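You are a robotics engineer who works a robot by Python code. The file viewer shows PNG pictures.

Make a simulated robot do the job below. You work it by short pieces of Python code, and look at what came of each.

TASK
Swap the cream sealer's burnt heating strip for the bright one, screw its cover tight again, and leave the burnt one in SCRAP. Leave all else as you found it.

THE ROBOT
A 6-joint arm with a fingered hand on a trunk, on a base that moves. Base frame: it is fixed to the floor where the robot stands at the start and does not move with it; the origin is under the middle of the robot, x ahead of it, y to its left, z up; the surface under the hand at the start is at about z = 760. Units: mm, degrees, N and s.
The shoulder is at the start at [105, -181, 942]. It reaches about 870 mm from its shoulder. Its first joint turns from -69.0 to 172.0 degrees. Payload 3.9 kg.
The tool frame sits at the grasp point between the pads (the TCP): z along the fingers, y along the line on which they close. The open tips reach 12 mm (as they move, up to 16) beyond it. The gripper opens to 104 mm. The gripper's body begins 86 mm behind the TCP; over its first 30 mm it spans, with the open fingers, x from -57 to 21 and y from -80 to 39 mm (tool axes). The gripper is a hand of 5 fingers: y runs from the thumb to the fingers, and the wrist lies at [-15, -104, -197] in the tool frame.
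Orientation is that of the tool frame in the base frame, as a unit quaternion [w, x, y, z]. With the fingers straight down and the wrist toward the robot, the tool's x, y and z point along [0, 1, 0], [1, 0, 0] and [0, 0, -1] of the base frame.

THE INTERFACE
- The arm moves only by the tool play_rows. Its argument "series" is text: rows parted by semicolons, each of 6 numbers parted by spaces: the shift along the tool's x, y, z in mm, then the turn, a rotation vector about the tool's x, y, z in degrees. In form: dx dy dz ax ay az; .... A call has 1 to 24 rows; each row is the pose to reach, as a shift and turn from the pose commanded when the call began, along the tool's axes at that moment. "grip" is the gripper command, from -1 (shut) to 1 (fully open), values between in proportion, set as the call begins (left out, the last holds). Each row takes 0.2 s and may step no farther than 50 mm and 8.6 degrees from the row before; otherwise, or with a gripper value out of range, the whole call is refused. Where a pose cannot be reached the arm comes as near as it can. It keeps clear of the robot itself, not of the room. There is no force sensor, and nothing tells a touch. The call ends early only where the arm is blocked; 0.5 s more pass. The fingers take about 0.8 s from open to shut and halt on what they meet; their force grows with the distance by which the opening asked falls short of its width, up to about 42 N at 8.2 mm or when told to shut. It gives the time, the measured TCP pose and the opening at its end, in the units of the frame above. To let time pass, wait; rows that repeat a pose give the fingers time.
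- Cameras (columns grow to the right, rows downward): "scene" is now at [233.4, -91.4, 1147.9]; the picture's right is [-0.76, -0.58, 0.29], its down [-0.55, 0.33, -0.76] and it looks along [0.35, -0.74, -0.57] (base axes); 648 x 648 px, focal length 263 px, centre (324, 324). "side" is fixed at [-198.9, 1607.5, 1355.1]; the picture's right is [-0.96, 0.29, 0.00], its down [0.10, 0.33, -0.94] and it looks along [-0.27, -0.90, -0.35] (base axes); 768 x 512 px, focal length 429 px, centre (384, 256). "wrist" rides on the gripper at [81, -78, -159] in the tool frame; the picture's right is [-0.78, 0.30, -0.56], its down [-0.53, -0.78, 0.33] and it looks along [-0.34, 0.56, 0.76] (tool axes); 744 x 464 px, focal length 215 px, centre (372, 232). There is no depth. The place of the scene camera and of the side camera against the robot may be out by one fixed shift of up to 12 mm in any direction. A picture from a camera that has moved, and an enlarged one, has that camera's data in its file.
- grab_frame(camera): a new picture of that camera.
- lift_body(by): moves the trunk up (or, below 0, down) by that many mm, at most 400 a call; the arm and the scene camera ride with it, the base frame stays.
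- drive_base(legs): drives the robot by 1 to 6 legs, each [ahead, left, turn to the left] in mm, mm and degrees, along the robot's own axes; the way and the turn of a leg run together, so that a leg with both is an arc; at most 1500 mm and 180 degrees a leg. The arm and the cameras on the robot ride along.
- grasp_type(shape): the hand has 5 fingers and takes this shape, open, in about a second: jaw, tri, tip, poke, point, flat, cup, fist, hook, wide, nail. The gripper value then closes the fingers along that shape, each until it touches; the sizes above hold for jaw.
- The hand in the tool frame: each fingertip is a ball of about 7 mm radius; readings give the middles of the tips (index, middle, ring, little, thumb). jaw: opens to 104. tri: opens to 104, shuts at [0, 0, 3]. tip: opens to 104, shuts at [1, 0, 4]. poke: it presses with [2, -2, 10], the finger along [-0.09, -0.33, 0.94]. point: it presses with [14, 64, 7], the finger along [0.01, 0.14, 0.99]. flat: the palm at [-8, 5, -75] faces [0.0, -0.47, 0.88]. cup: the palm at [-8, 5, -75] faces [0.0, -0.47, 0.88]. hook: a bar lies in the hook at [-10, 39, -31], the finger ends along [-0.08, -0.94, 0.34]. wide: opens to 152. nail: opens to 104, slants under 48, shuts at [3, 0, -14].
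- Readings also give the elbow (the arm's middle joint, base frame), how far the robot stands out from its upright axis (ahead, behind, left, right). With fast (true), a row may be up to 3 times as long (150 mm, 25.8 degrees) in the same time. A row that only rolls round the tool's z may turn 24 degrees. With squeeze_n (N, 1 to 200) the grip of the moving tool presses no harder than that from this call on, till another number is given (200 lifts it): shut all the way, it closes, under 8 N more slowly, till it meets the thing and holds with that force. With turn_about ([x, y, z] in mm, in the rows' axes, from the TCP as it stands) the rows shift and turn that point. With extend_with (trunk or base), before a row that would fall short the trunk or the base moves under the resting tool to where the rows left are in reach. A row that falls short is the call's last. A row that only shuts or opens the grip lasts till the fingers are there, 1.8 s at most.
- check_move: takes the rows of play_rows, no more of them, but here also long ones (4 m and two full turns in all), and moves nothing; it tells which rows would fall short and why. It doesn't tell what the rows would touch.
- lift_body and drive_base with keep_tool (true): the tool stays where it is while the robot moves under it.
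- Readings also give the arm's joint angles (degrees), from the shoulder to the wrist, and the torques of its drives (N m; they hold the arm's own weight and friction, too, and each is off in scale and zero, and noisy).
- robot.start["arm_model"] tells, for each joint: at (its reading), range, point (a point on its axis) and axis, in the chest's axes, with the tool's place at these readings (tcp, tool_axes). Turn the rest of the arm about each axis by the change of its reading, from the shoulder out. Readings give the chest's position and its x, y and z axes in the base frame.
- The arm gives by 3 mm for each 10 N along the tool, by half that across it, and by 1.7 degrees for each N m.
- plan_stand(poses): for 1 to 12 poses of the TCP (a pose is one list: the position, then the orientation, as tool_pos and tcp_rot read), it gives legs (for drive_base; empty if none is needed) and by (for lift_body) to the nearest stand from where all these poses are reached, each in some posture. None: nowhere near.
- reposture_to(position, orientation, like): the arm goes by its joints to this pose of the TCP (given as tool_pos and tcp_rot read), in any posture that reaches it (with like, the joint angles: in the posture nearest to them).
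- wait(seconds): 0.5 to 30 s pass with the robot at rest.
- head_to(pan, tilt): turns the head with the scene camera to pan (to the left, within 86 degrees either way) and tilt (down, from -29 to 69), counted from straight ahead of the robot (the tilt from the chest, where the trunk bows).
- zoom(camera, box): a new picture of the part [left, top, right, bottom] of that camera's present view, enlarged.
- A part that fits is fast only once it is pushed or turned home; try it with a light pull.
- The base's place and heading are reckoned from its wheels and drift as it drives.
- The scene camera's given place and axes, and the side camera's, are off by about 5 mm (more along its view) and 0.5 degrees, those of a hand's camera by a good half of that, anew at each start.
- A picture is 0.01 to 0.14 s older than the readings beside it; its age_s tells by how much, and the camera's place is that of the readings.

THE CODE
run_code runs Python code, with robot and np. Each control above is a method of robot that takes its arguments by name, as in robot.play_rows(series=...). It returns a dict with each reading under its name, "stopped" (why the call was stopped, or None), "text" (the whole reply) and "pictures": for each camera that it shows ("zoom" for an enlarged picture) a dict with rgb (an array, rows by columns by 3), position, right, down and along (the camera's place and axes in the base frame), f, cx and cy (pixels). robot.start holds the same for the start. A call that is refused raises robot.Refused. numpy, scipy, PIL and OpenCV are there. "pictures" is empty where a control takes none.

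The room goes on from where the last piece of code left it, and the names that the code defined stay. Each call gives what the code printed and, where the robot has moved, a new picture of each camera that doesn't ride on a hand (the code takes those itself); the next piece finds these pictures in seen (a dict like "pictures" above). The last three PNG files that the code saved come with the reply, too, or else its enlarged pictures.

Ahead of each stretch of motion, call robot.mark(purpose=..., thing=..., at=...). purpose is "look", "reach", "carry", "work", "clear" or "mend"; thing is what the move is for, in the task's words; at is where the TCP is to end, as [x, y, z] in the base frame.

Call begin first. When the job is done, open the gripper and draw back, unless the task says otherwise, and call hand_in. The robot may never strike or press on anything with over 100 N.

Request:
begin()

```text
The code runs in /workdir/runs/start0.
clock: 0.0
tool_pos: [353.5, -495.7, 1058.0]
tcp_rot: [-0.001, 0.707, 0.707, 0.0]
opening: 103.8
shape: jaw
fingertips: [[6.6, 57.8, 2.3], [-10.9, 59.0, 4.3], [-27.2, 58.9, 0.4], [-42.8, 57.1, -18.7], [0.9, -59.3, 1.5]]
joint angles: [80.0, 100.3, 0.0, 107.1, 106.2, -107.8, 17.4]
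joint torques: [2.74, 7.93, -0.3, -0.5, -0.72, 0.77, 0.02]
elbow: [69.9, -503.2, 997.5]
trunk travel left (down, up): [-78.0, 380.0]
robot x, y, heading: [0.1, 1.7, 0.3]
stands out: [431.0, 284.0, 284.0, 578.0]
chest position: [69.0, -4.3, 955.6]
chest axes: [[0.9306, 0.0015, -0.366], [0.0, 1.0, 0.0042], [0.366, -0.0039, 0.9306]]
head pan, tilt: [-54.3, 23.7]
at 0 s; pictures: scene, side
```

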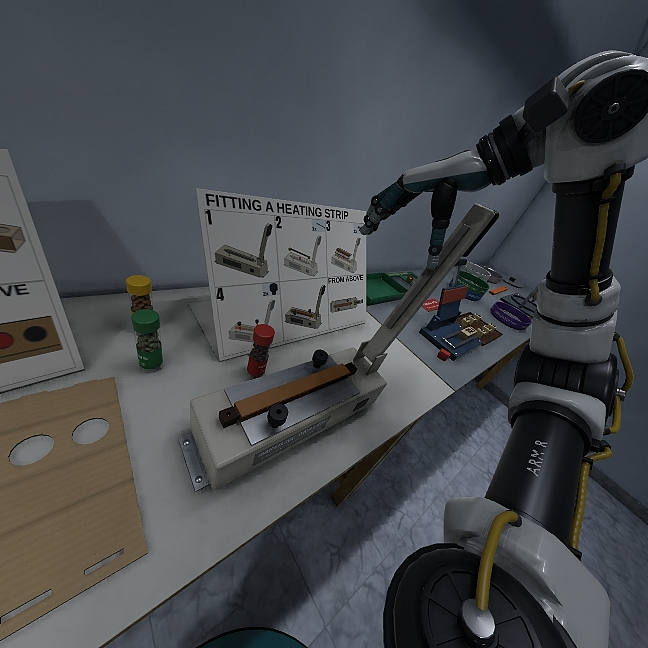

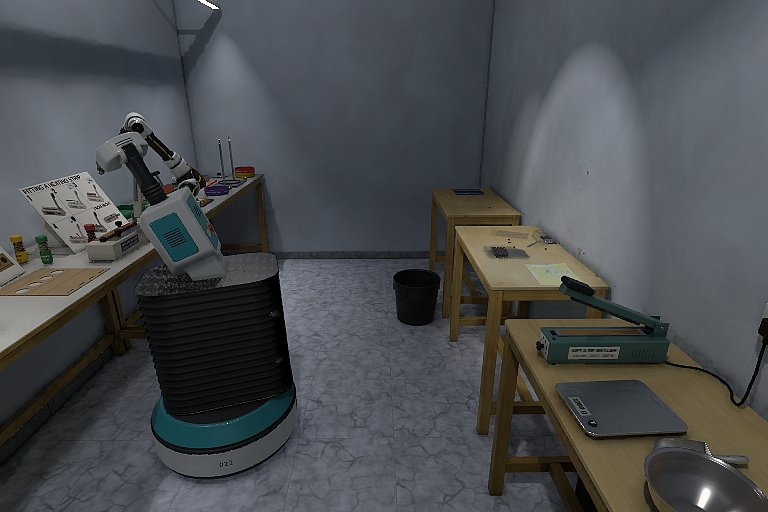

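```python
from PIL import Image
import json
print(robot.start.keys())
print(robot.start['arm_model'])
def save(p,name):
    Image.fromarray(np.asarray(p['rgb']).astype(np.uint8)).save(name)
z=robot.zoom(camera='scene',box=[190,180,380,370]); 
p=z['pictures']['zoom']; print({k:v for k,v in p.items() if k!='rgb'}, p['rgb'].shape)
save(p,'a.png')
z=robot.zoom(camera='scene',box=[170,290,410,510]); save(z['pictures']['zoom'],'b.png')
z=robot.zoom(camera='scene',box=[350,230,550,390]); save(z['pictures']['zoom'],'c.png')
```

```text
dict_keys(['stopped', 'text', 'clock', 'tool_pos', 'tcp_rot', 'opening', 'shape', 'fingertips', 'joint angles', 'joint torques', 'elbow', 'trunk travel left (down, up)', 'robot x, y, heading', 'stands out', 'chest position', 'chest axes', 'head pan, tilt', 'pictures', 'arm_model'])
{'at': [80.03, 100.32, 0.0, 107.05, 106.2, -107.75, 17.44], 'range': [[-66.0, 170.0], [-23.0, 147.0], [0.0, 0.0], [2.0, 144.0], [-164.0, 164.0], [-115.0, 115.0], [-172.0, 172.0]], 'point': [[37.7, -107.7, 0.9], [37.6, -177.4, 1.2], [19.9, -275.0, 4.6], [-16.2, -502.7, 42.1], [1.2, -502.5, 142.0], [55.3, -501.1, 350.3], [102.1, -501.4, 321.5]], 'axis': [[-0.0015, -1.0, 0.0039], [-0.1713, -0.0036, -0.9852], [0.0, 0.0, 0.0], [-0.969, 0.1813, 0.1678], [0.2159, 0.2918, 0.9318], [0.1551, -0.9524, 0.2623], [0.8523, -0.0052, -0.5231]], 'slides': [False, False, False, False, False, False, False], 'tcp': [224.6, -487.5, 204.8], 'tool_axes': [[0.0017, 1.0, -0.0072], [0.9307, 0.001, 0.3659], [0.3658, -0.0073, -0.9306]]}
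{'position': array([ 233.4,  -91.4, 1147.9]), 'right': array([-0.7558, -0.5846,  0.2948]), 'down': array([-0.5535,  0.3298, -0.7648]), 'along': array([ 0.3499, -0.7412, -0.5728]), 'f': 897.3, 'cx': 457.0, 'cy': 491.1, 'age_s': 0.046} (648, 648, 3)
at 0 s; pictures: a.png, b.png, c.png
```

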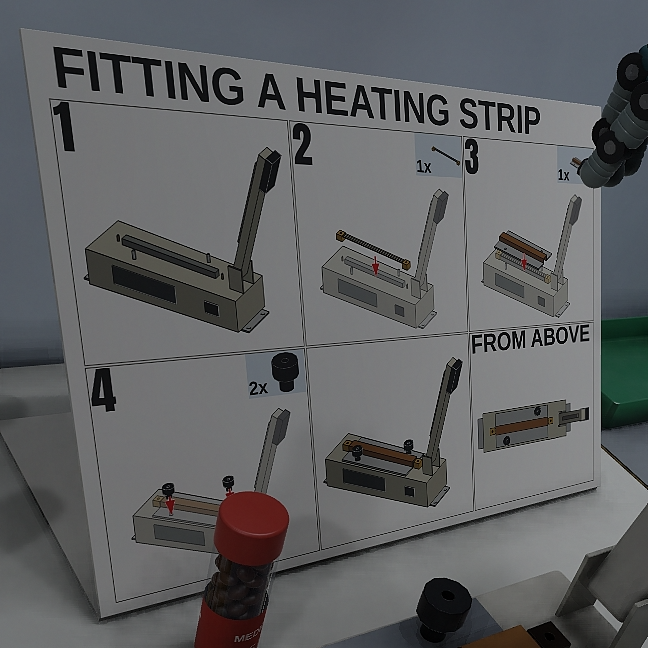

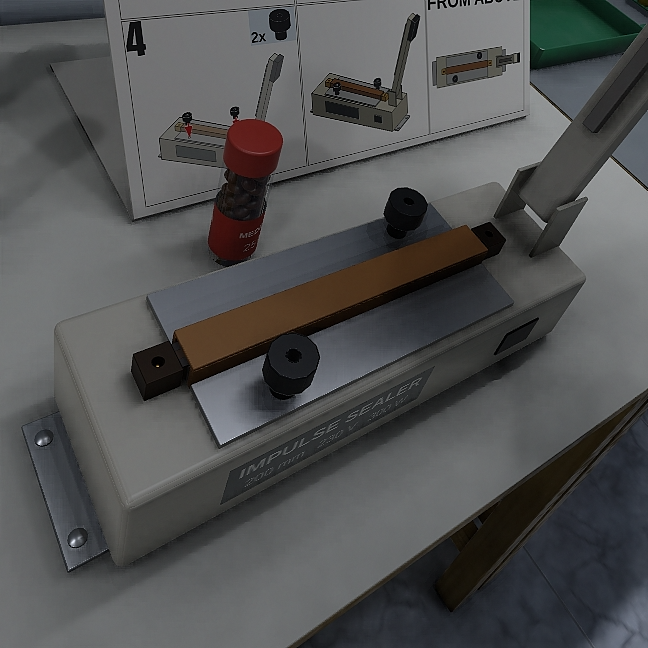

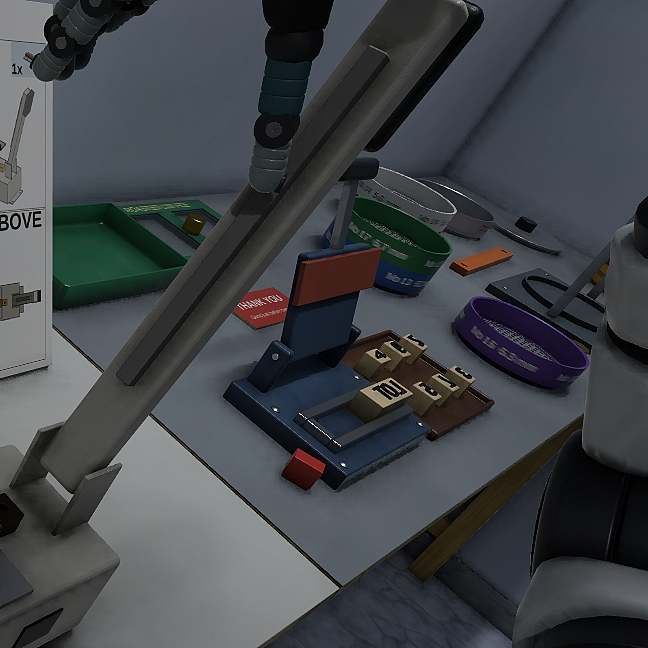

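```python
z=robot.zoom(camera='scene',box=[275,210,375,300]); save(z['pictures']['zoom'],'a.png')
z=robot.zoom(camera='scene',box=[205,205,295,295]); save(z['pictures']['zoom'],'b.png')
z=robot.zoom(camera='side',box=[0,100,280,380]); save(z['pictures']['zoom'],'c.png')
```

```text
at 0 s; pictures: a.png, b.png, c.png
```

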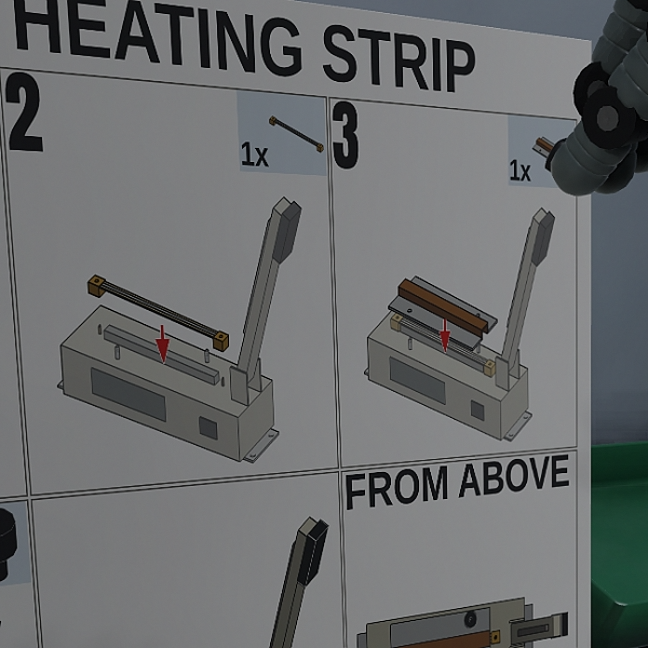

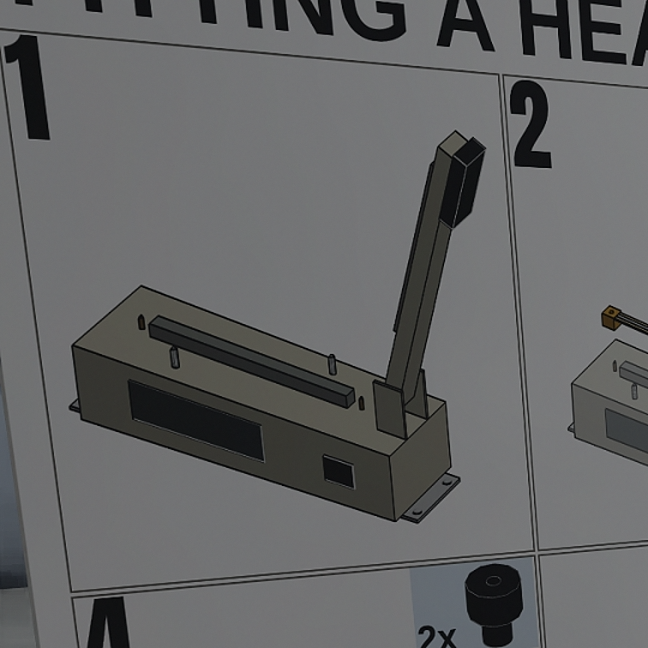

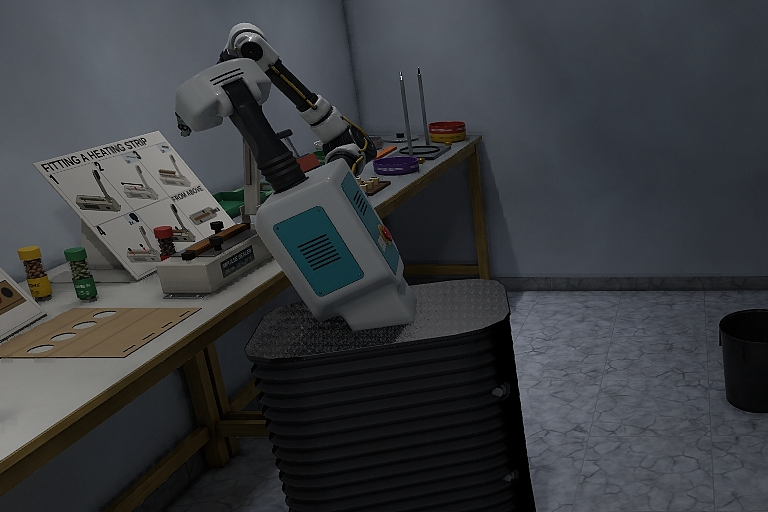

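```python
z=robot.zoom(camera='side',box=[420,160,620,360]); save(z['pictures']['zoom'],'a.png')
z=robot.zoom(camera='side',box=[500,250,768,512]); save(z['pictures']['zoom'],'b.png')
z=robot.grab_frame(camera='wrist'); save(z['pictures']['wrist'],'c.png'); print({k:v for k,v in z['pictures']['wrist'].items() if k!='rgb'})
W0=z['pictures']['wrist']
```

```text
{'position': array([ 276.4, -414.6, 1217.1]), 'right': array([ 0.2971, -0.7766,  0.5556]), 'down': array([-0.7771, -0.5348, -0.332 ]), 'along': array([ 0.5549, -0.3331, -0.7623]), 'f': 214.9, 'cx': 372.0, 'cy': 232.0, 'age_s': 0.025}
at 0 s; pictures: a.png, b.png, c.png
```

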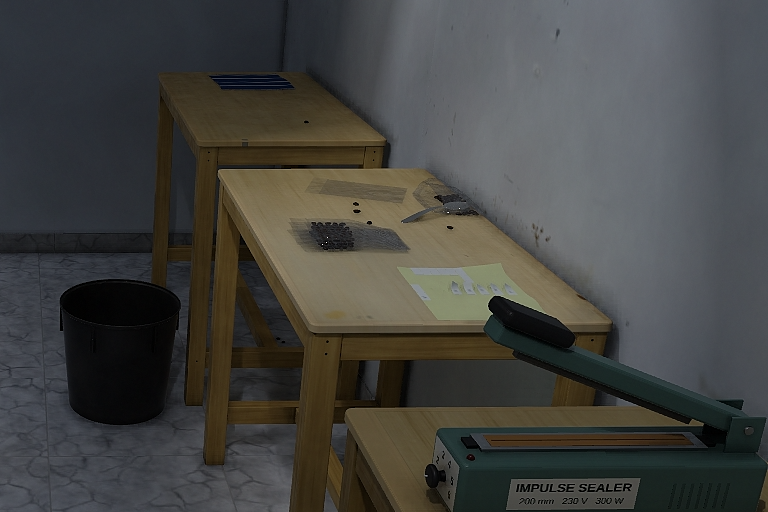

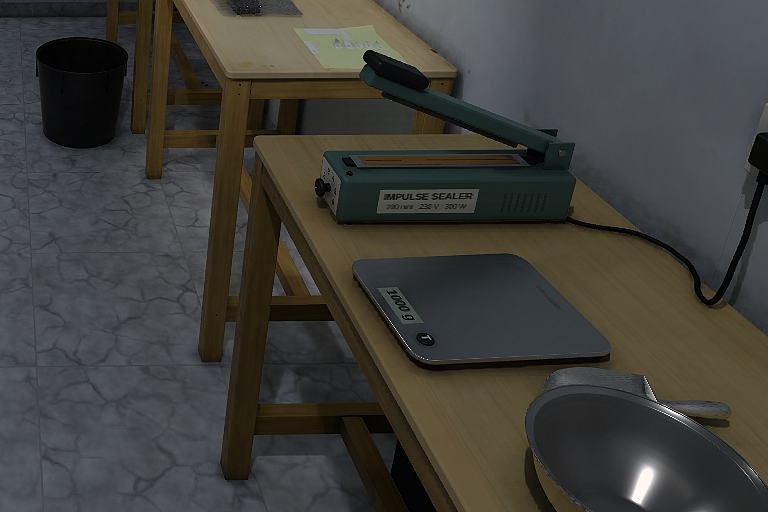

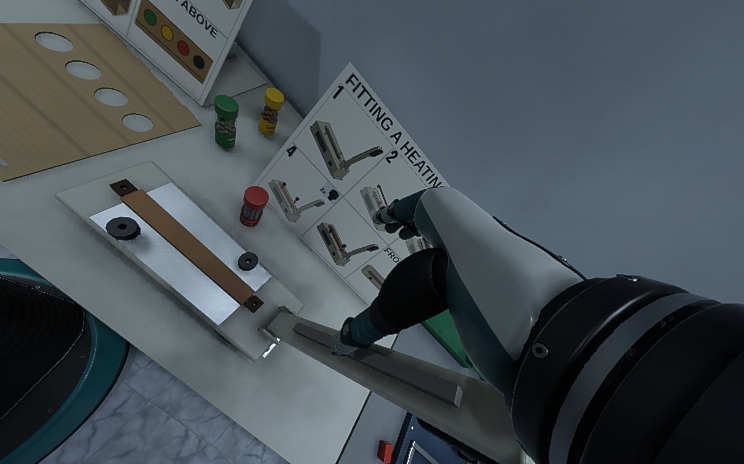

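```python
S0=robot.start['pictures']['scene']; SIDE0=robot.start['pictures']['side']
robot.mark(purpose='look',thing='bright heating strip and SCRAP',at=[353.5,-495.7,1058.0])
r=robot.head_to(pan=20,tilt=25); print(r['text'])
```

```text
clock: 1.9
tool_pos: [353.5, -496.2, 1058.2]
tcp_rot: [-0.001, 0.707, 0.707, -0.001]
opening: 103.8
shape: jaw
fingertips: [[6.6, 57.8, 2.3], [-10.9, 59.0, 4.3], [-27.2, 58.9, 0.4], [-42.8, 57.1, -18.7], [0.9, -59.3, 1.5]]
joint angles: [79.6, 100.8, 0.0, 106.9, 106.5, -107.3, 17.2]
joint torques: [2.54, 8.21, -0.61, -0.58, -0.72, 0.78, 0.04]
elbow: [70.2, -507.1, 997.1]
trunk travel left (down, up): [-78.0, 380.0]
robot x, y, heading: [0.1, 1.7, 0.3]
stands out: [431.0, 284.0, 284.0, 577.0]
chest position: [69.0, -4.2, 955.6]
chest axes: [[0.9306, 0.0015, -0.366], [0.0, 1.0, 0.0041], [0.366, -0.0038, 0.9306]]
head pan, tilt: [20.0, 25.1]
at 2 s; pictures: scene, side
```

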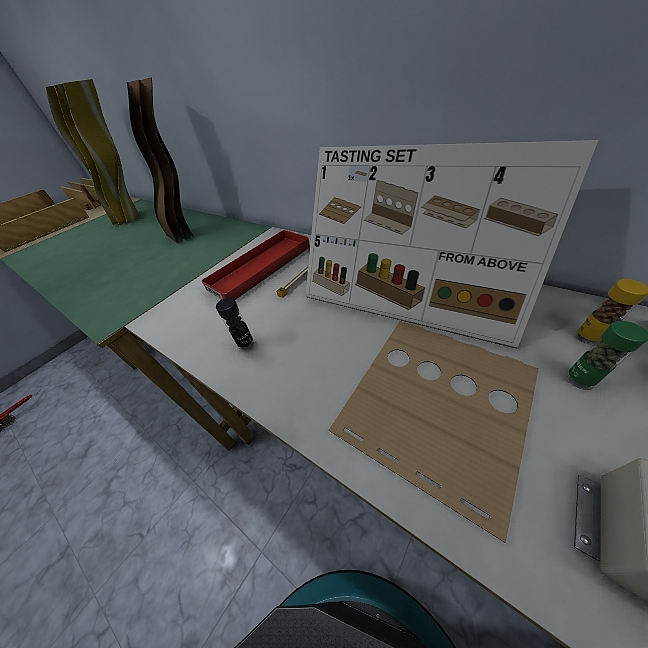

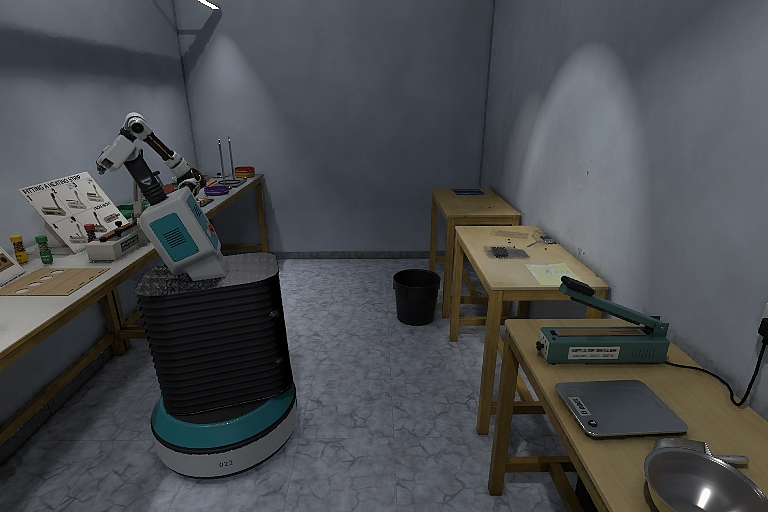

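```python
S1=seen['scene']; print({k:v for k,v in S1.items() if k!='rgb'})
z=robot.zoom(camera='scene',box=[190,210,340,360]); Z1=z['pictures']['zoom']; save(Z1,'a.png')
z=robot.zoom(camera='scene',box=[240,220,340,320]); Z2=z['pictures']['zoom']; save(Z2,'b.png')
def ray(p,u,v):
    d=np.array(p['along'])+np.array(p['right'])*(u-p['cx'])/p['f']+np.array(p['down'])*(v-p['cy'])/p['f']
    return np.array(p['position'],float), d/np.linalg.norm(d)
def onz(p,u,v,z):
    o,d=ray(p,u,v); return o+d*(z-o[2])/d[2]
def proj(p,X):
    q=np.array(X,float)-np.array(p['position']); zz=q@np.array(p['along'])
    return np.array([p['cx']+p['f']*(q@np.array(p['right']))/zz, p['cy']+p['f']*(q@np.array(p['down']))/zz])
def tri(*obs):
    A=np.zeros((3,3));b=np.zeros(3); rs=[]
    for p,u,v in obs:
        o,d=ray(p,u,v); M=np.eye(3)-np.outer(d,d); A+=M;b+=M@o; rs.append((o,M))
    X=np.linalg.solve(A,b); return X,[round(float(np.linalg.norm(M@(X-o))),1) for o,M in rs]
np.set_printoptions(precision=1,suppress=True)
for n,(u,v) in dict(strip=(281,293),tray1=(203,286),tray2=(225,303),tray3=(283,236),blackjar=(245,345),edge1=(128,328),edge2=(565,645),card1=(307,298),card2=(520,347),flat1=(331,432),flat2=(506,540),flat3=(538,366),flat4=(400,322)).items():
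    print(n,onz(S1,u,v,760))
```

```text
{'position': array([ 267.4,   31.7, 1132.3]), 'right': array([ 0.3186, -0.9391, -0.1292]), 'down': array([-0.702 , -0.1422, -0.6978]), 'along': array([ 0.6369,  0.313 , -0.7045]), 'f': 263.1, 'cx': 324.0, 'cy': 324.0, 'age_s': 0.037}
strip [680.8 331.  760. ]
tray1 [672.2 555.3 760. ]
tray2 [622.9 452.1 760. ]
tray3 [946.  450.2 760. ]
blackjar [517.8 332.9 760. ]
edge1 [501.3 639.6 760. ]
edge2 [ 283.5 -128.6  760. ]
card1 [674.4 261.9 760. ]
card2 [ 618.6 -140.7  760. ]
flat1 [401.1 117.7 760. ]
flat2 [343.9 -91.8 760. ]
flat3 [ 584.3 -159.7  760. ]
flat4 [638.6  53.3 760. ]
at 2 s; pictures: a.png, b.png
```

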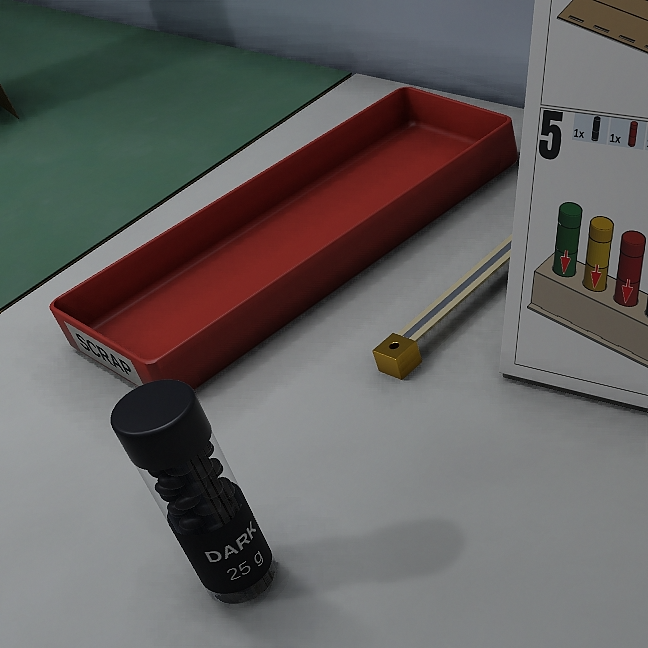

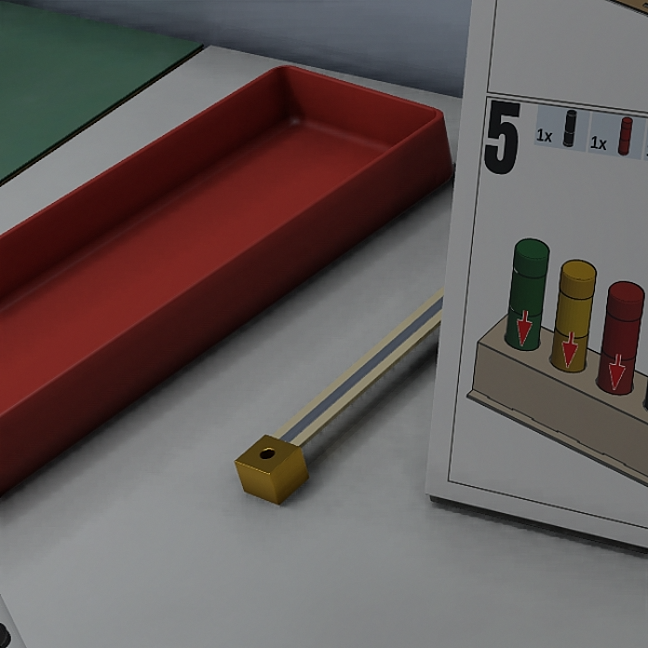

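```python
z=robot.zoom(camera='wrist',box=[50,150,320,370]); WZ0=z['pictures']['zoom']; save(WZ0,'a.png'); print(WZ0['rgb'].shape,{k:v for k,v in WZ0.items() if k!='rgb'})
z=robot.zoom(camera='wrist',box=[80,160,204,260]); WZ1=z['pictures']['zoom']; save(WZ1,'b.png')
z=robot.zoom(camera='wrist',box=[195,235,319,335]); WZ2=z['pictures']['zoom']; save(WZ2,'c.png')
```

```text
(464, 744, 3) {'position': array([ 277.2, -414.4, 1217.5]), 'right': array([ 0.3, -0.8,  0.6]), 'down': array([-0.8, -0.5, -0.3]), 'along': array([ 0.6, -0.3, -0.8]), 'f': 453.1, 'cx': 766.4, 'cy': 172.9, 'age_s': 0.016}
at 2 s; pictures: a.png, b.png, c.png
```

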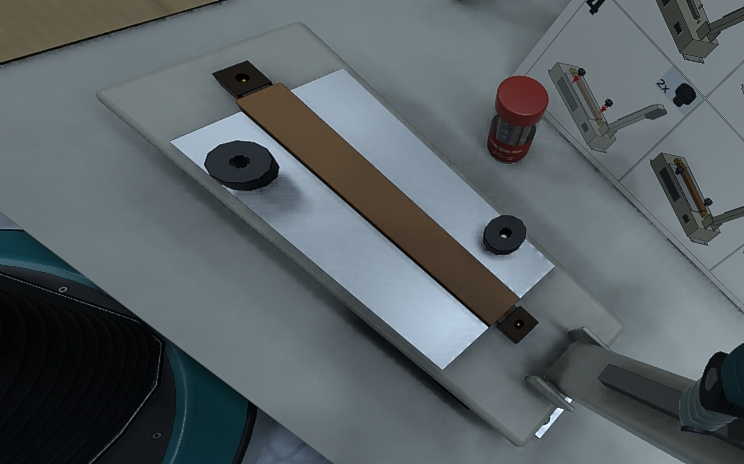

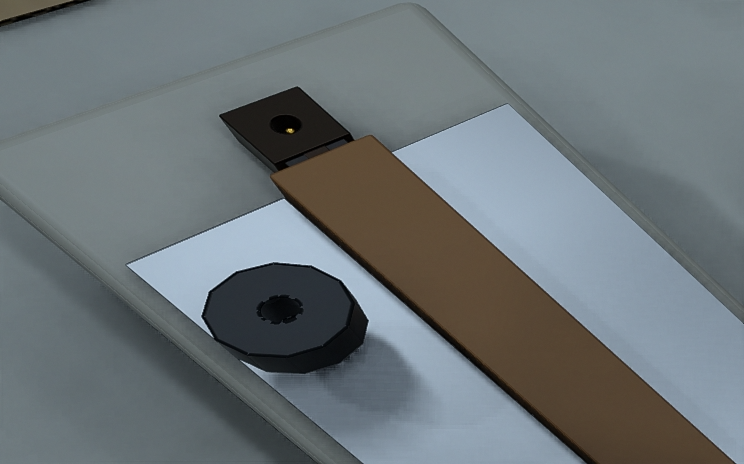

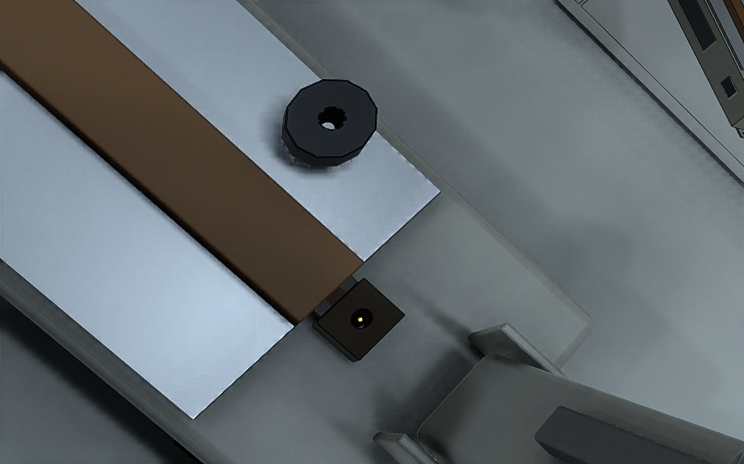

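```python
robot.mark(purpose='look',thing='cream sealer',at=[353.5,-495.7,1058.0])
r=robot.head_to(pan=-58,tilt=40); print(r['text'])
S2=robot.grab_frame(camera='scene')['pictures']['scene']
np.set_printoptions(precision=4,suppress=True)
print({k:v for k,v in S2.items() if k!='rgb'})
np.set_printoptions(precision=1,suppress=True)
```

```text
clock: 3.8
tool_pos: [353.5, -496.1, 1058.2]
tcp_rot: [-0.001, 0.707, 0.707, -0.001]
opening: 103.8
shape: jaw
fingertips: [[6.6, 57.8, 2.3], [-10.9, 59.0, 4.3], [-27.2, 58.9, 0.4], [-42.8, 57.1, -18.7], [0.9, -59.3, 1.5]]
joint angles: [79.6, 100.8, 0.0, 106.9, 106.5, -107.3, 17.2]
joint torques: [2.66, 7.99, -0.59, -0.91, -0.77, 0.76, 0.07]
elbow: [65.0, -507.9, 1001.9]
trunk travel left (down, up): [-78.0, 380.0]
robot x, y, heading: [0.1, 1.7, 0.3]
stands out: [431.0, 284.0, 284.0, 577.0]
chest position: [69.0, -4.3, 955.6]
chest axes: [[0.9306, 0.0015, -0.366], [0.0, 1.0, 0.0042], [0.366, -0.0039, 0.9306]]
head pan, tilt: [-58.0, 39.9]
{'position': array([ 212.7,  -86.9, 1124.9]), 'right': array([-0.7891, -0.5313,  0.3081]), 'down': array([-0.5973,  0.5467, -0.5868]), 'along': array([ 0.1433, -0.6471, -0.7488]), 'f': 263.1, 'cx': 324.0, 'cy': 324.0, 'age_s': 0.045}
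at 4 s; pictures: scene, side
```

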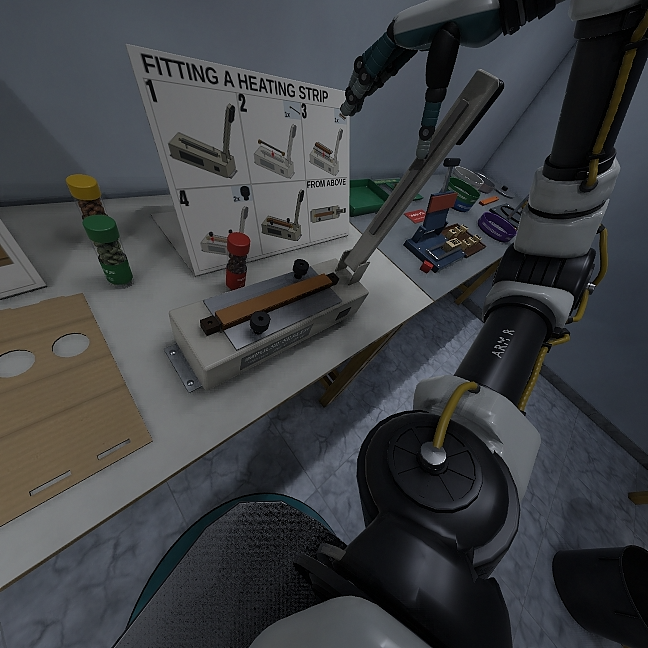

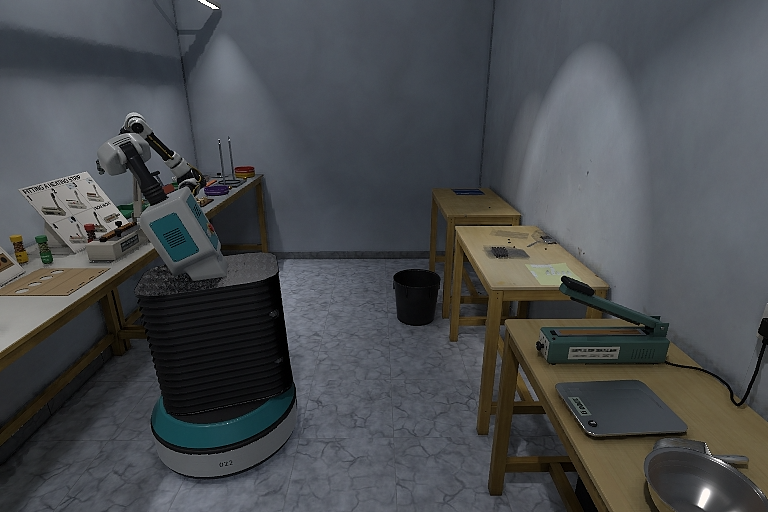

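```python
def zm(cam,box,name=None,gain=1.0):
    p=robot.zoom(camera=cam,box=[int(b) for b in box])['pictures']['zoom']
    if name:
        im=np.asarray(p['rgb']).astype(float)
        if gain!=1.0: im=255*(im/255)**(1/gain)
        Image.fromarray(im.clip(0,255).astype(np.uint8)).save(name)
    return p
SZ1=zm('scene',[180,270,288,378],'a.png',1.5)
SZ2=zm('scene',[270,225,378,333],'b.png',1.5)
SZ3=zm('scene',[320,55,540,275],'c.png',1.5)
```

```text
at 4 s; pictures: a.png, b.png, c.png
```

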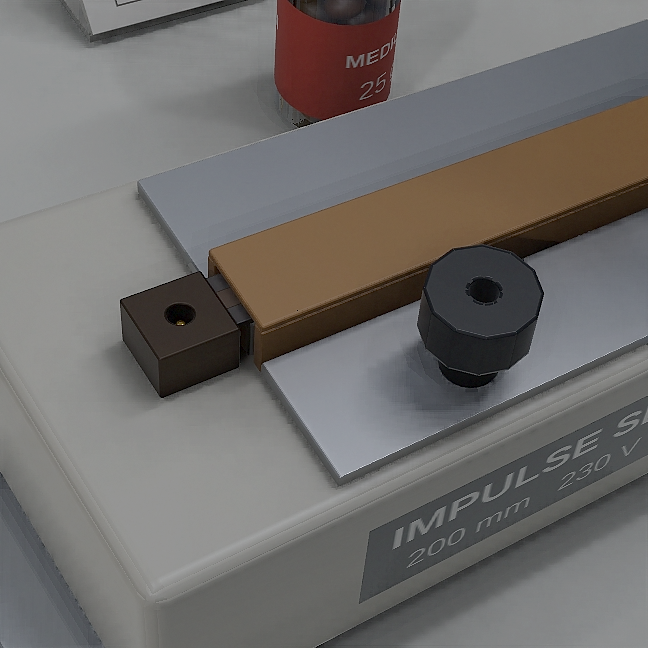

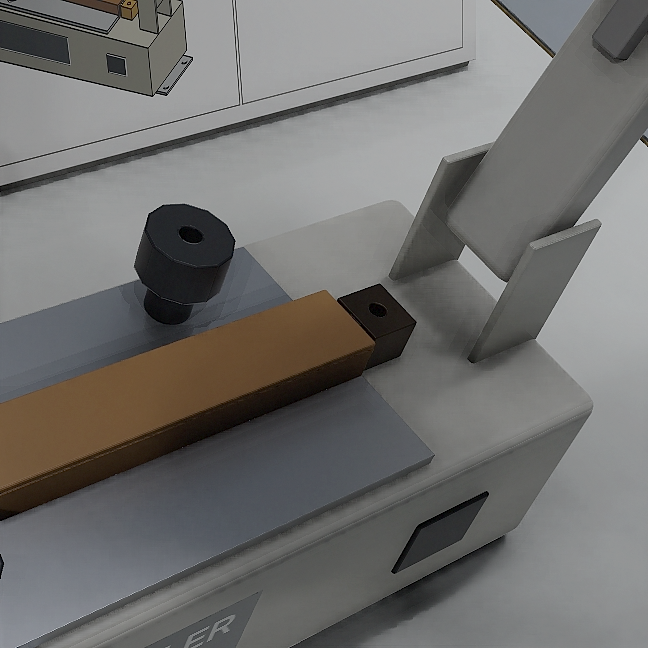

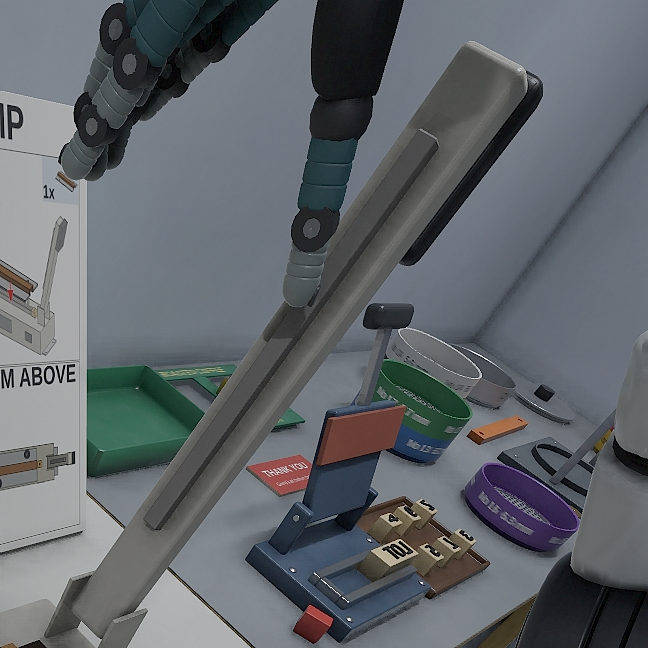

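```python
P={}
obs=dict(blkL=((SZ1,180,315),(WZ1,286,124)),nutA=((SZ1,484,291),(WZ1,280,309)),covFL=((SZ1,138,181),(WZ1,508,103)),covNL=((SZ1,339,478),(WZ1,126,264)),
barFL=((SZ1,209,251),(WZ1,373,135)),barNL=((SZ1,262,329),(WZ1,271,176)),
nutB=((SZ2,190,234),(WZ2,332,118)),blkR=((SZ2,377,309),(WZ2,361,318)),covFR=((SZ2,244,247),(WZ2,440,192)),covNR=((SZ2,433,455),(WZ2,194,419)),barFR=((SZ2,328,290),(WZ2,364,262)),barNR=((SZ2,375,339),(WZ2,298,325)),
blkL1=((SZ1,120,300),(WZ1,299,87)),blkL2=((SZ1,160,361),(WZ1,220,116)),blkL3=((SZ1,240,331),(WZ1,275,167)),blkL4=((SZ1,200,272),(WZ1,353,138)),
cheekF=((SZ2,443,157),(WZ2,508,324)),cheekN=((SZ2,531,243),(WZ2,400,436)))
for k,o in obs.items():
    X,e=tri(*o); P[k]=X; print(k,X,e)
print(np.linalg.norm(P['blkL']-P['blkR']), np.degrees(np.arctan2(*(P['blkL']-P['blkR'])[[1,0]])))
print(tri((SZ3,422,128),(W0,457,385)),tri((SZ3,437,140),(W0,457,407)), tri((S2,238,239),(W0,256,196)), tri((S2,99,222),(W0,227,104)), tri((S2,80,181),(W0,275,96)), tri((S2,128,44),(W0,351,63)),tri((S2,196,274),(W0,254,184)))
```

```text
blkL [ 377.8 -223.5  838.2] [5.2, 5.2]
nutA [ 332.2 -263.8  854.2] [3.8, 3.8]
covFL [ 419.5 -248.4  825.6] [5.6, 5.6]
covNL [ 330.3 -222.7  828.1] [4.0, 4.0]
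barFL [ 386.3 -238.8  838.8] [5.2, 5.2]
barNL [ 363.3 -232.1  839.6] [4.8, 4.8]
nutB [ 365.5 -400.6  848.3] [3.1, 3.1]
blkR [ 319.  -442.8  830. ] [1.6, 1.6]
covFR [ 367.3 -444.   818.4] [2.7, 2.7]
covNR [ 277.3 -417.4  819.6] [0.8, 0.8]
barFR [ 333.4 -434.1  832.2] [2.5, 2.5]
barNR [ 310.4 -427.2  833.6] [0.8, 0.8]
blkL1 [ 388.8 -217.9  837.8] [5.3, 5.3]
blkL2 [ 371.5 -213.   838.3] [5.1, 5.1]
blkL3 [ 366.8 -229.7  837.3] [4.6, 4.6]
blkL4 [ 384.2 -235.   836.3] [4.7, 4.7]
cheekF [ 331.4 -480.9  860.3] [1.5, 1.5]
cheekN [ 291.8 -467.8  862.2] [0.7, 0.7]
227.1881431869526 74.99073725356756
(array([ 295.1, -573.1, 1096.2]), [0.3, 0.3]) (array([ 284.6, -574.8, 1095.4]), [2.4, 2.4]) (array([ 460.4, -353. ,  855.6]), [4.1, 4.1]) (array([ 579.7, -224.8,  858.6]), [6.8, 6.8]) (array([ 677.8, -258.5,  855.1]), [6.9, 6.9]) (array([ 668.6, -360.2, 1015.8]), [9.1, 9.1]) (array([ 527.4, -319.4,  754.8]), [10.9, 10.9])
at 4 s; pictures: none, as the robot has not moved
```

```python
from scipy.spatial.transform import Rotation as Rot
from PIL import ImageDraw
def q2R(q): return Rot.from_quat([q[1],q[2],q[3],q[0]]).as_matrix()
def R2q(R):
    q=Rot.from_matrix(R).as_quat(); return [float(q[3]),float(q[0]),float(q[1]),float(q[2])]
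g=robot.grab_frame(camera='wrist'); print(g.keys()); print(g['text'])
st=r
Rt=q2R(st['tcp_rot']); pt=np.array(st['tool_pos'])
tips=[pt+Rt@np.array(t) for t in st['fingertips']]
def draw(p,pts,name,rad=None,gain=1.5):
    im=np.asarray(p['rgb']).astype(float); im=(255*(im/255)**(1/gain)).astype(np.uint8)
    I=Image.fromarray(im); D=ImageDraw.Draw(I)
    for X in pts:
        u,v=proj(p,X); D.line([u-4,v,u+4,v],fill=(255,0,0)); D.line([u,v-4,u,v+4],fill=(255,0,0))
        if rad:
            o=np.array(p['position']); d=np.array(X)-o; d/=np.linalg.norm(d); a=np.cross(d,[0.1,0.2,1]);a/=np.linalg.norm(a);b=np.cross(d,a)
            c=[tuple(proj(p,np.array(X)+rad*(np.cos(t)*a+np.sin(t)*b))) for t in np.linspace(0,2*np.pi,30)]
            D.line(c,fill=(255,255,0))
    I.save(name)
ZT=zm('scene',[330,65,438,173]); draw(ZT,tips,'a.png',7)
ZW=zm('wrist',[310,180,450,370]); draw(ZW,tips,'b.png',7)
```

```text
dict_keys(['stopped', 'text', 'taken', 'pictures'])
taken
at 4 s; pictures: a.png, b.png
```

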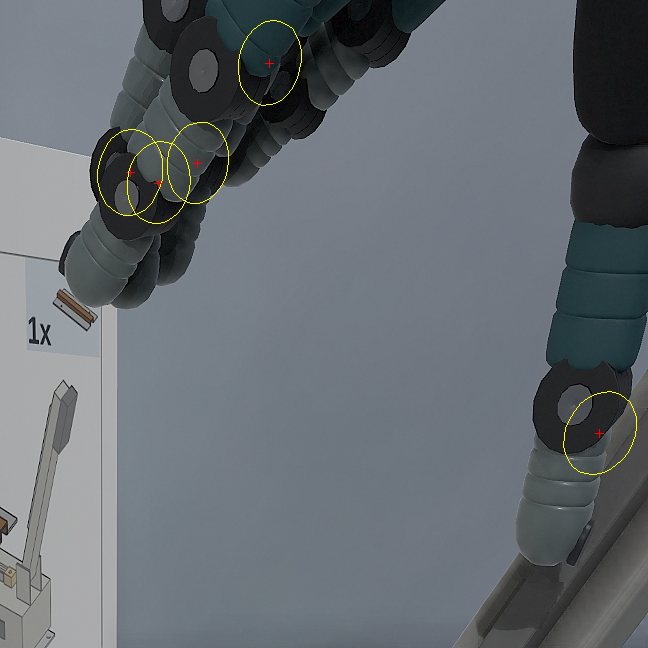

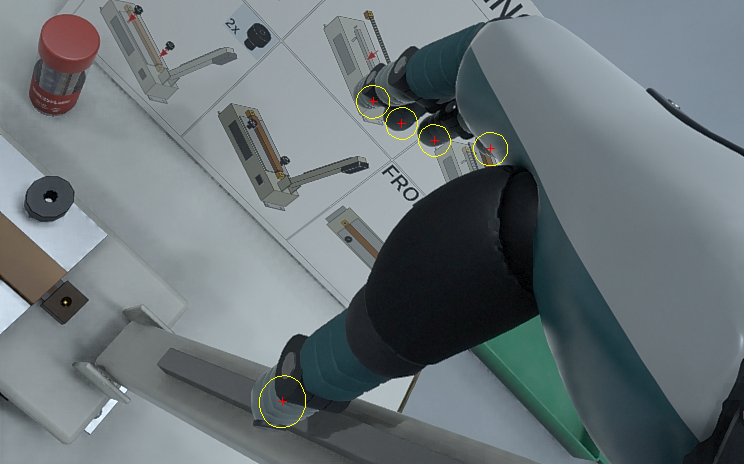

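```python
from scipy.optimize import least_squares
def camR(p): return np.column_stack([p['right'],p['down'],p['along']]).astype(float)
CAL={'scene':np.zeros(9),'wrist':np.zeros(6)}
def corr(p,kind,c=None,heading=0.3):
    if c is None: c=CAL[kind]
    R=camR(p); U,_,Vt=np.linalg.svd(R); R=U@Vt
    pos=np.array(p['position'],float)+R@c[0:3]
    if kind=='scene': pos=pos+Rot.from_euler('z',p.get('heading',heading),degrees=True).apply(c[6:9])
    R2=R@Rot.from_rotvec(np.radians(c[3:6])).as_matrix()
    q=dict(p); q.update(position=pos,right=R2[:,0],down=R2[:,1],along=R2[:,2]); return q
OBS=[] # (name,pic,kind,u,v,sigma_px)
for k,o in obs.items():
    OBS.append((k,o[0][0],'scene',o[0][1],o[0][2],2.0)); OBS.append((k,o[1][0],'wrist',o[1][1],o[1][2],2.0))
for k,a,b in [('redjar',(238,239),(256,196)),('greenjar',(99,222),(227,104)),('yeljar',(80,181),(275,96)),('cardTL',(128,44),(351,63)),('cardBL',(196,274),(254,184)),('flatNR',(153,441),(2,182)),('flatFR',(83,294),(202,125))]:
    OBS.append((k,S2,'scene',*a,1.2)); OBS.append((k,W0,'wrist',*b,1.2))
OBS+= [('flatNR',S1,'scene',506,540,1.2),('flatFR',S1,'scene',538,366,1.2),('flatNR',S0,'scene',148,553,1.2),('flatFR',S0,'scene',115,377,1.2),('cardTL',S0,'scene',196,188,1.2),('cardBL',S0,'scene',219,361,1.2),('redjar',S0,'scene',264,331,1.2),('greenjar',S0,'scene',145,317,1.2),('greenjar',S1,'scene',630,331,1.2)]
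FIX=[(tips[4],ZT,'scene',552,528,4),(tips[0],ZT,'scene',97,272,4),(tips[1],ZT,'scene',127,277,6),(tips[4],ZW,'wrist',276,404,3),(tips[0],ZW,'wrist',369,104,2),(tips[1],ZW,'wrist',398,122,2)]
LEVEL=[['blkL','blkR','blkL1','blkL2','blkL3','blkL4'],['nutA','nutB'],['covFL','covNL','covFR','covNR'],['barFL','barNL','barFR','barNR'],['cheekF','cheekN'],['flatNR','flatFR'],['redjar','greenjar','yeljar']]
def BA(OBS,FIX,LEVEL,verbose=True):
    names=sorted({o[0] for o in OBS}); idx={n:i for i,n in enumerate(names)}
    X0=[tri(*[(corr(p,k),u,v) for n2,p,k,u,v,s in OBS if n2==n])[0] for n in names]
    x0=np.concatenate([CAL['scene'],CAL['wrist'],np.ravel(X0)])
    def res(x):
        c={'scene':x[:9],'wrist':x[9:15]}; X=x[15:].reshape(-1,3); out=[]; cache={}
        def cp(p,k):
            if id(p) not in cache: cache[id(p)]=corr(p,k,c[k])
            return cache[id(p)]
        for n,p,k,u,v,s in OBS: out+=list((proj(cp(p,k),X[idx[n]])-[u,v])/s)
        for Y,p,k,u,v,s in FIX: out+=list((proj(cp(p,k),Y)-[u,v])/s)
        for L in LEVEL:
            zz=np.array([X[idx[n]][2] for n in L if n in idx]); out+=list((zz-zz.mean())/0.3)
        out+=list(x[:9]/[4,4,7,.5,.5,.5,7,7,7])+list(x[9:15]/[2.5,2.5,4,.3,.3,.3])
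        return np.array(out)
    s=least_squares(res,x0,loss='soft_l1',f_scale=1.5)
    CAL['scene']=s.x[:9];CAL['wrist']=s.x[9:15]; X=s.x[15:].reshape(-1,3)
    rr=res(s.x)
    if verbose:
        print('cal',np.round(CAL['scene'],2).tolist(),np.round(CAL['wrist'],2).tolist(),'rms',np.sqrt(np.mean(rr**2)))
        for n in names: print(n,X[idx[n]],[round(float(np.hypot(*rr[2*i:2*i+2])),1) for i,o in enumerate(OBS) if o[0]==n])
        print('fix',rr[2*len(OBS):2*len(OBS)+2*len(FIX)])
    return {n:X[idx[n]] for n in names}
P=BA(OBS,FIX,LEVEL)
```

```text
cal [-1.8, -3.43, -12.09, -0.29, 0.07, 0.41, 1.9, -6.91, 8.83] [1.38, -0.27, 0.98, -0.11, 0.08, -0.13] rms 0.5400903823387528
barFL [ 388.7 -243.9  848.9] [0.3, 0.3]
barFR [ 333.3 -435.3  849. ] [1.0, 1.1]
barNL [ 366.1 -237.2  848.9] [0.4, 0.4]
barNR [ 311.  -428.9  849. ] [1.8, 1.1]
blkL [ 380.8 -228.6  846.9] [0.5, 0.5]
blkL1 [ 391.7 -222.8  846.8] [0.2, 0.1]
blkL2 [ 374.7 -217.9  846.8] [0.1, 0.1]
blkL3 [ 369.6 -234.8  846.7] [0.3, 0.5]
blkL4 [ 386.7 -239.9  846.7] [0.7, 1.2]
blkR [ 319.2 -443.7  846.8] [0.2, 0.1]
cardBL [ 526.  -324.1  762.9] [1.0, 3.4, 1.3]
cardTL [ 661.4 -361.2 1028. ] [0.8, 0.4, 0.9]
cheekF [ 330.4 -479.1  879.5] [0.6, 0.3]
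cheekN [ 292.3 -467.5  879.6] [0.5, 0.3]
covFL [ 421.5 -253.2  835.9] [0.4, 0.5]
covFR [ 366.3 -444.6  835.9] [0.3, 0.3]
covNL [ 333.5 -227.8  835.9] [0.1, 0.1]
covNR [ 278.6 -419.3  835.8] [0.7, 0.4]
flatFR [ 587.  -176.9  762.8] [0.5, 0.5, 1.0, 0.6]
flatNR [ 339.7 -105.1  762.8] [0.4, 0.7, 0.3, 0.6]
greenjar [ 578.7 -228.6  870.5] [1.3, 0.5, 0.4, 1.2]
nutA [ 334.6 -269.3  864.4] [0.3, 0.4]
nutB [ 365.1 -402.8  864.4] [0.2, 0.2]
redjar [ 459.1 -356.   870.5] [0.6, 0.7, 0.1]
yeljar [ 673.4 -262.   870.5] [0.4, 1.1]
fix [ 0.1 -0.2  0.7  0.4  0.1  0.4  0.2 -0.5  0.2 -1.3  0.   0.6]
at 4 s; pictures: none, as the robot has not moved
```

```python
import cv2
C0=(P['blkL']+P['blkR'])/2
dv=(P['blkL']-P['blkR'])[:2]+(P['covFL']-P['covFR'])[:2]+(P['covNL']-P['covNR'])[:2]; TH=np.degrees(np.arctan2(dv[1],dv[0]))-90
print(C0,TH)
def Rz(a): return Rot.from_euler('z',a,degrees=True).as_matrix()
def toS(X): 
    q=Rz(-TH)@(np.array(X)-[C0[0],C0[1],0]); return q
def frS(q): return Rz(TH)@np.array(q,float)+[C0[0],C0[1],0]
for k in P: print(k,toS(P[k]))
def ortho(p,kind,z,ur,vr,res=1.0,frame=None):
    frame=frame or frS
    p=corr(p,kind)
    us=np.arange(ur[1],ur[0],-res); vs=np.arange(vr[1],vr[0],-res)
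    V,U=np.meshgrid(vs,us)
    o=frame([0,0,z]); eu=frame([1,0,z])-o; ev=frame([0,1,z])-o
    X=o+U[...,None]*eu+V[...,None]*ev-p['position']
    zz=X@p['along']; zz[zz<1]=1e-3
    mu=p['cx']+p['f']*(X@p['right'])/zz-0.5; mv=p['cy']+p['f']*(X@p['down'])/zz-0.5
    im=cv2.remap(np.asarray(p['rgb']).astype(np.uint8),mu.astype(np.float32),mv.astype(np.float32),cv2.INTER_LINEAR)
    return (255*(im/255.)**(1/1.5)).astype(np.uint8)
def grid(im,ur,vr,res,step=50):
    I=Image.fromarray(im); D=ImageDraw.Draw(I,'RGBA')
    for u in np.arange(np.ceil(ur[0]/step)*step,ur[1],step):
        y=(ur[1]-u)/res; D.line([0,y,im.shape[1],y],fill=(0,255,255,70)); D.text((2,y),'%g'%u,fill=(255,255,0,255))
    for v in np.arange(np.ceil(vr[0]/step)*step,vr[1],step):
        x=(vr[1]-v)/res; D.line([x,0,x,im.shape[0]],fill=(0,255,255,70)); D.text((x+1,2),'%g'%v,fill=(255,255,0,255))
    return I
ur=(-200,500);vr=(-400,500)
grid(ortho(W0,'wrist',760,ur,vr),ur,vr,1).save('a.png')
grid(ortho(S0,'scene',760,ur,vr),ur,vr,1).save('b.png')
ur=(-200,500);vr=(100,1100)
grid(ortho(S1,'scene',760,ur,vr),ur,vr,1).save('c.png')
```

```text
[ 350.  -336.1  846.8] -16.010937840298766
barFL [ 11.8  99.3 848.9]
barFR [  11.4 -100.   849. ]
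barNL [-11.8  99.5 848.9]
barNR [-11.9 -99.9 849. ]
blkL [ -0.1 111.9 846.9]
blkL1 [  8.8 120.4 846.8]
blkL2 [ -8.9 120.4 846.8]
blkL3 [ -9.1 102.8 846.7]
blkL4 [  8.8 102.6 846.7]
blkR [   0.1 -111.9  846.8]
cardBL [165.9  60.1 762.9]
cardTL [ 306.3   61.8 1028. ]
cheekF [  20.6 -142.8  879.5]
cheekN [ -19.2 -142.2  879.6]
covFL [ 45.9  99.4 835.9]
covFR [ 45.6 -99.7 835.9]
covNL [-45.8  99.6 835.9]
covNR [-45.7 -99.6 835.8]
flatFR [183.9 218.4 762.8]
flatNR [-73.6 219.2 762.8]
greenjar [190.2 166.4 870.5]
nutA [-33.2  60.  864.4]
nutB [ 32.9 -59.9 864.4]
redjar [110.3  11.  870.5]
yeljar [290.4 160.5 870.5]
at 4 s; pictures: a.png, b.png, c.png
```

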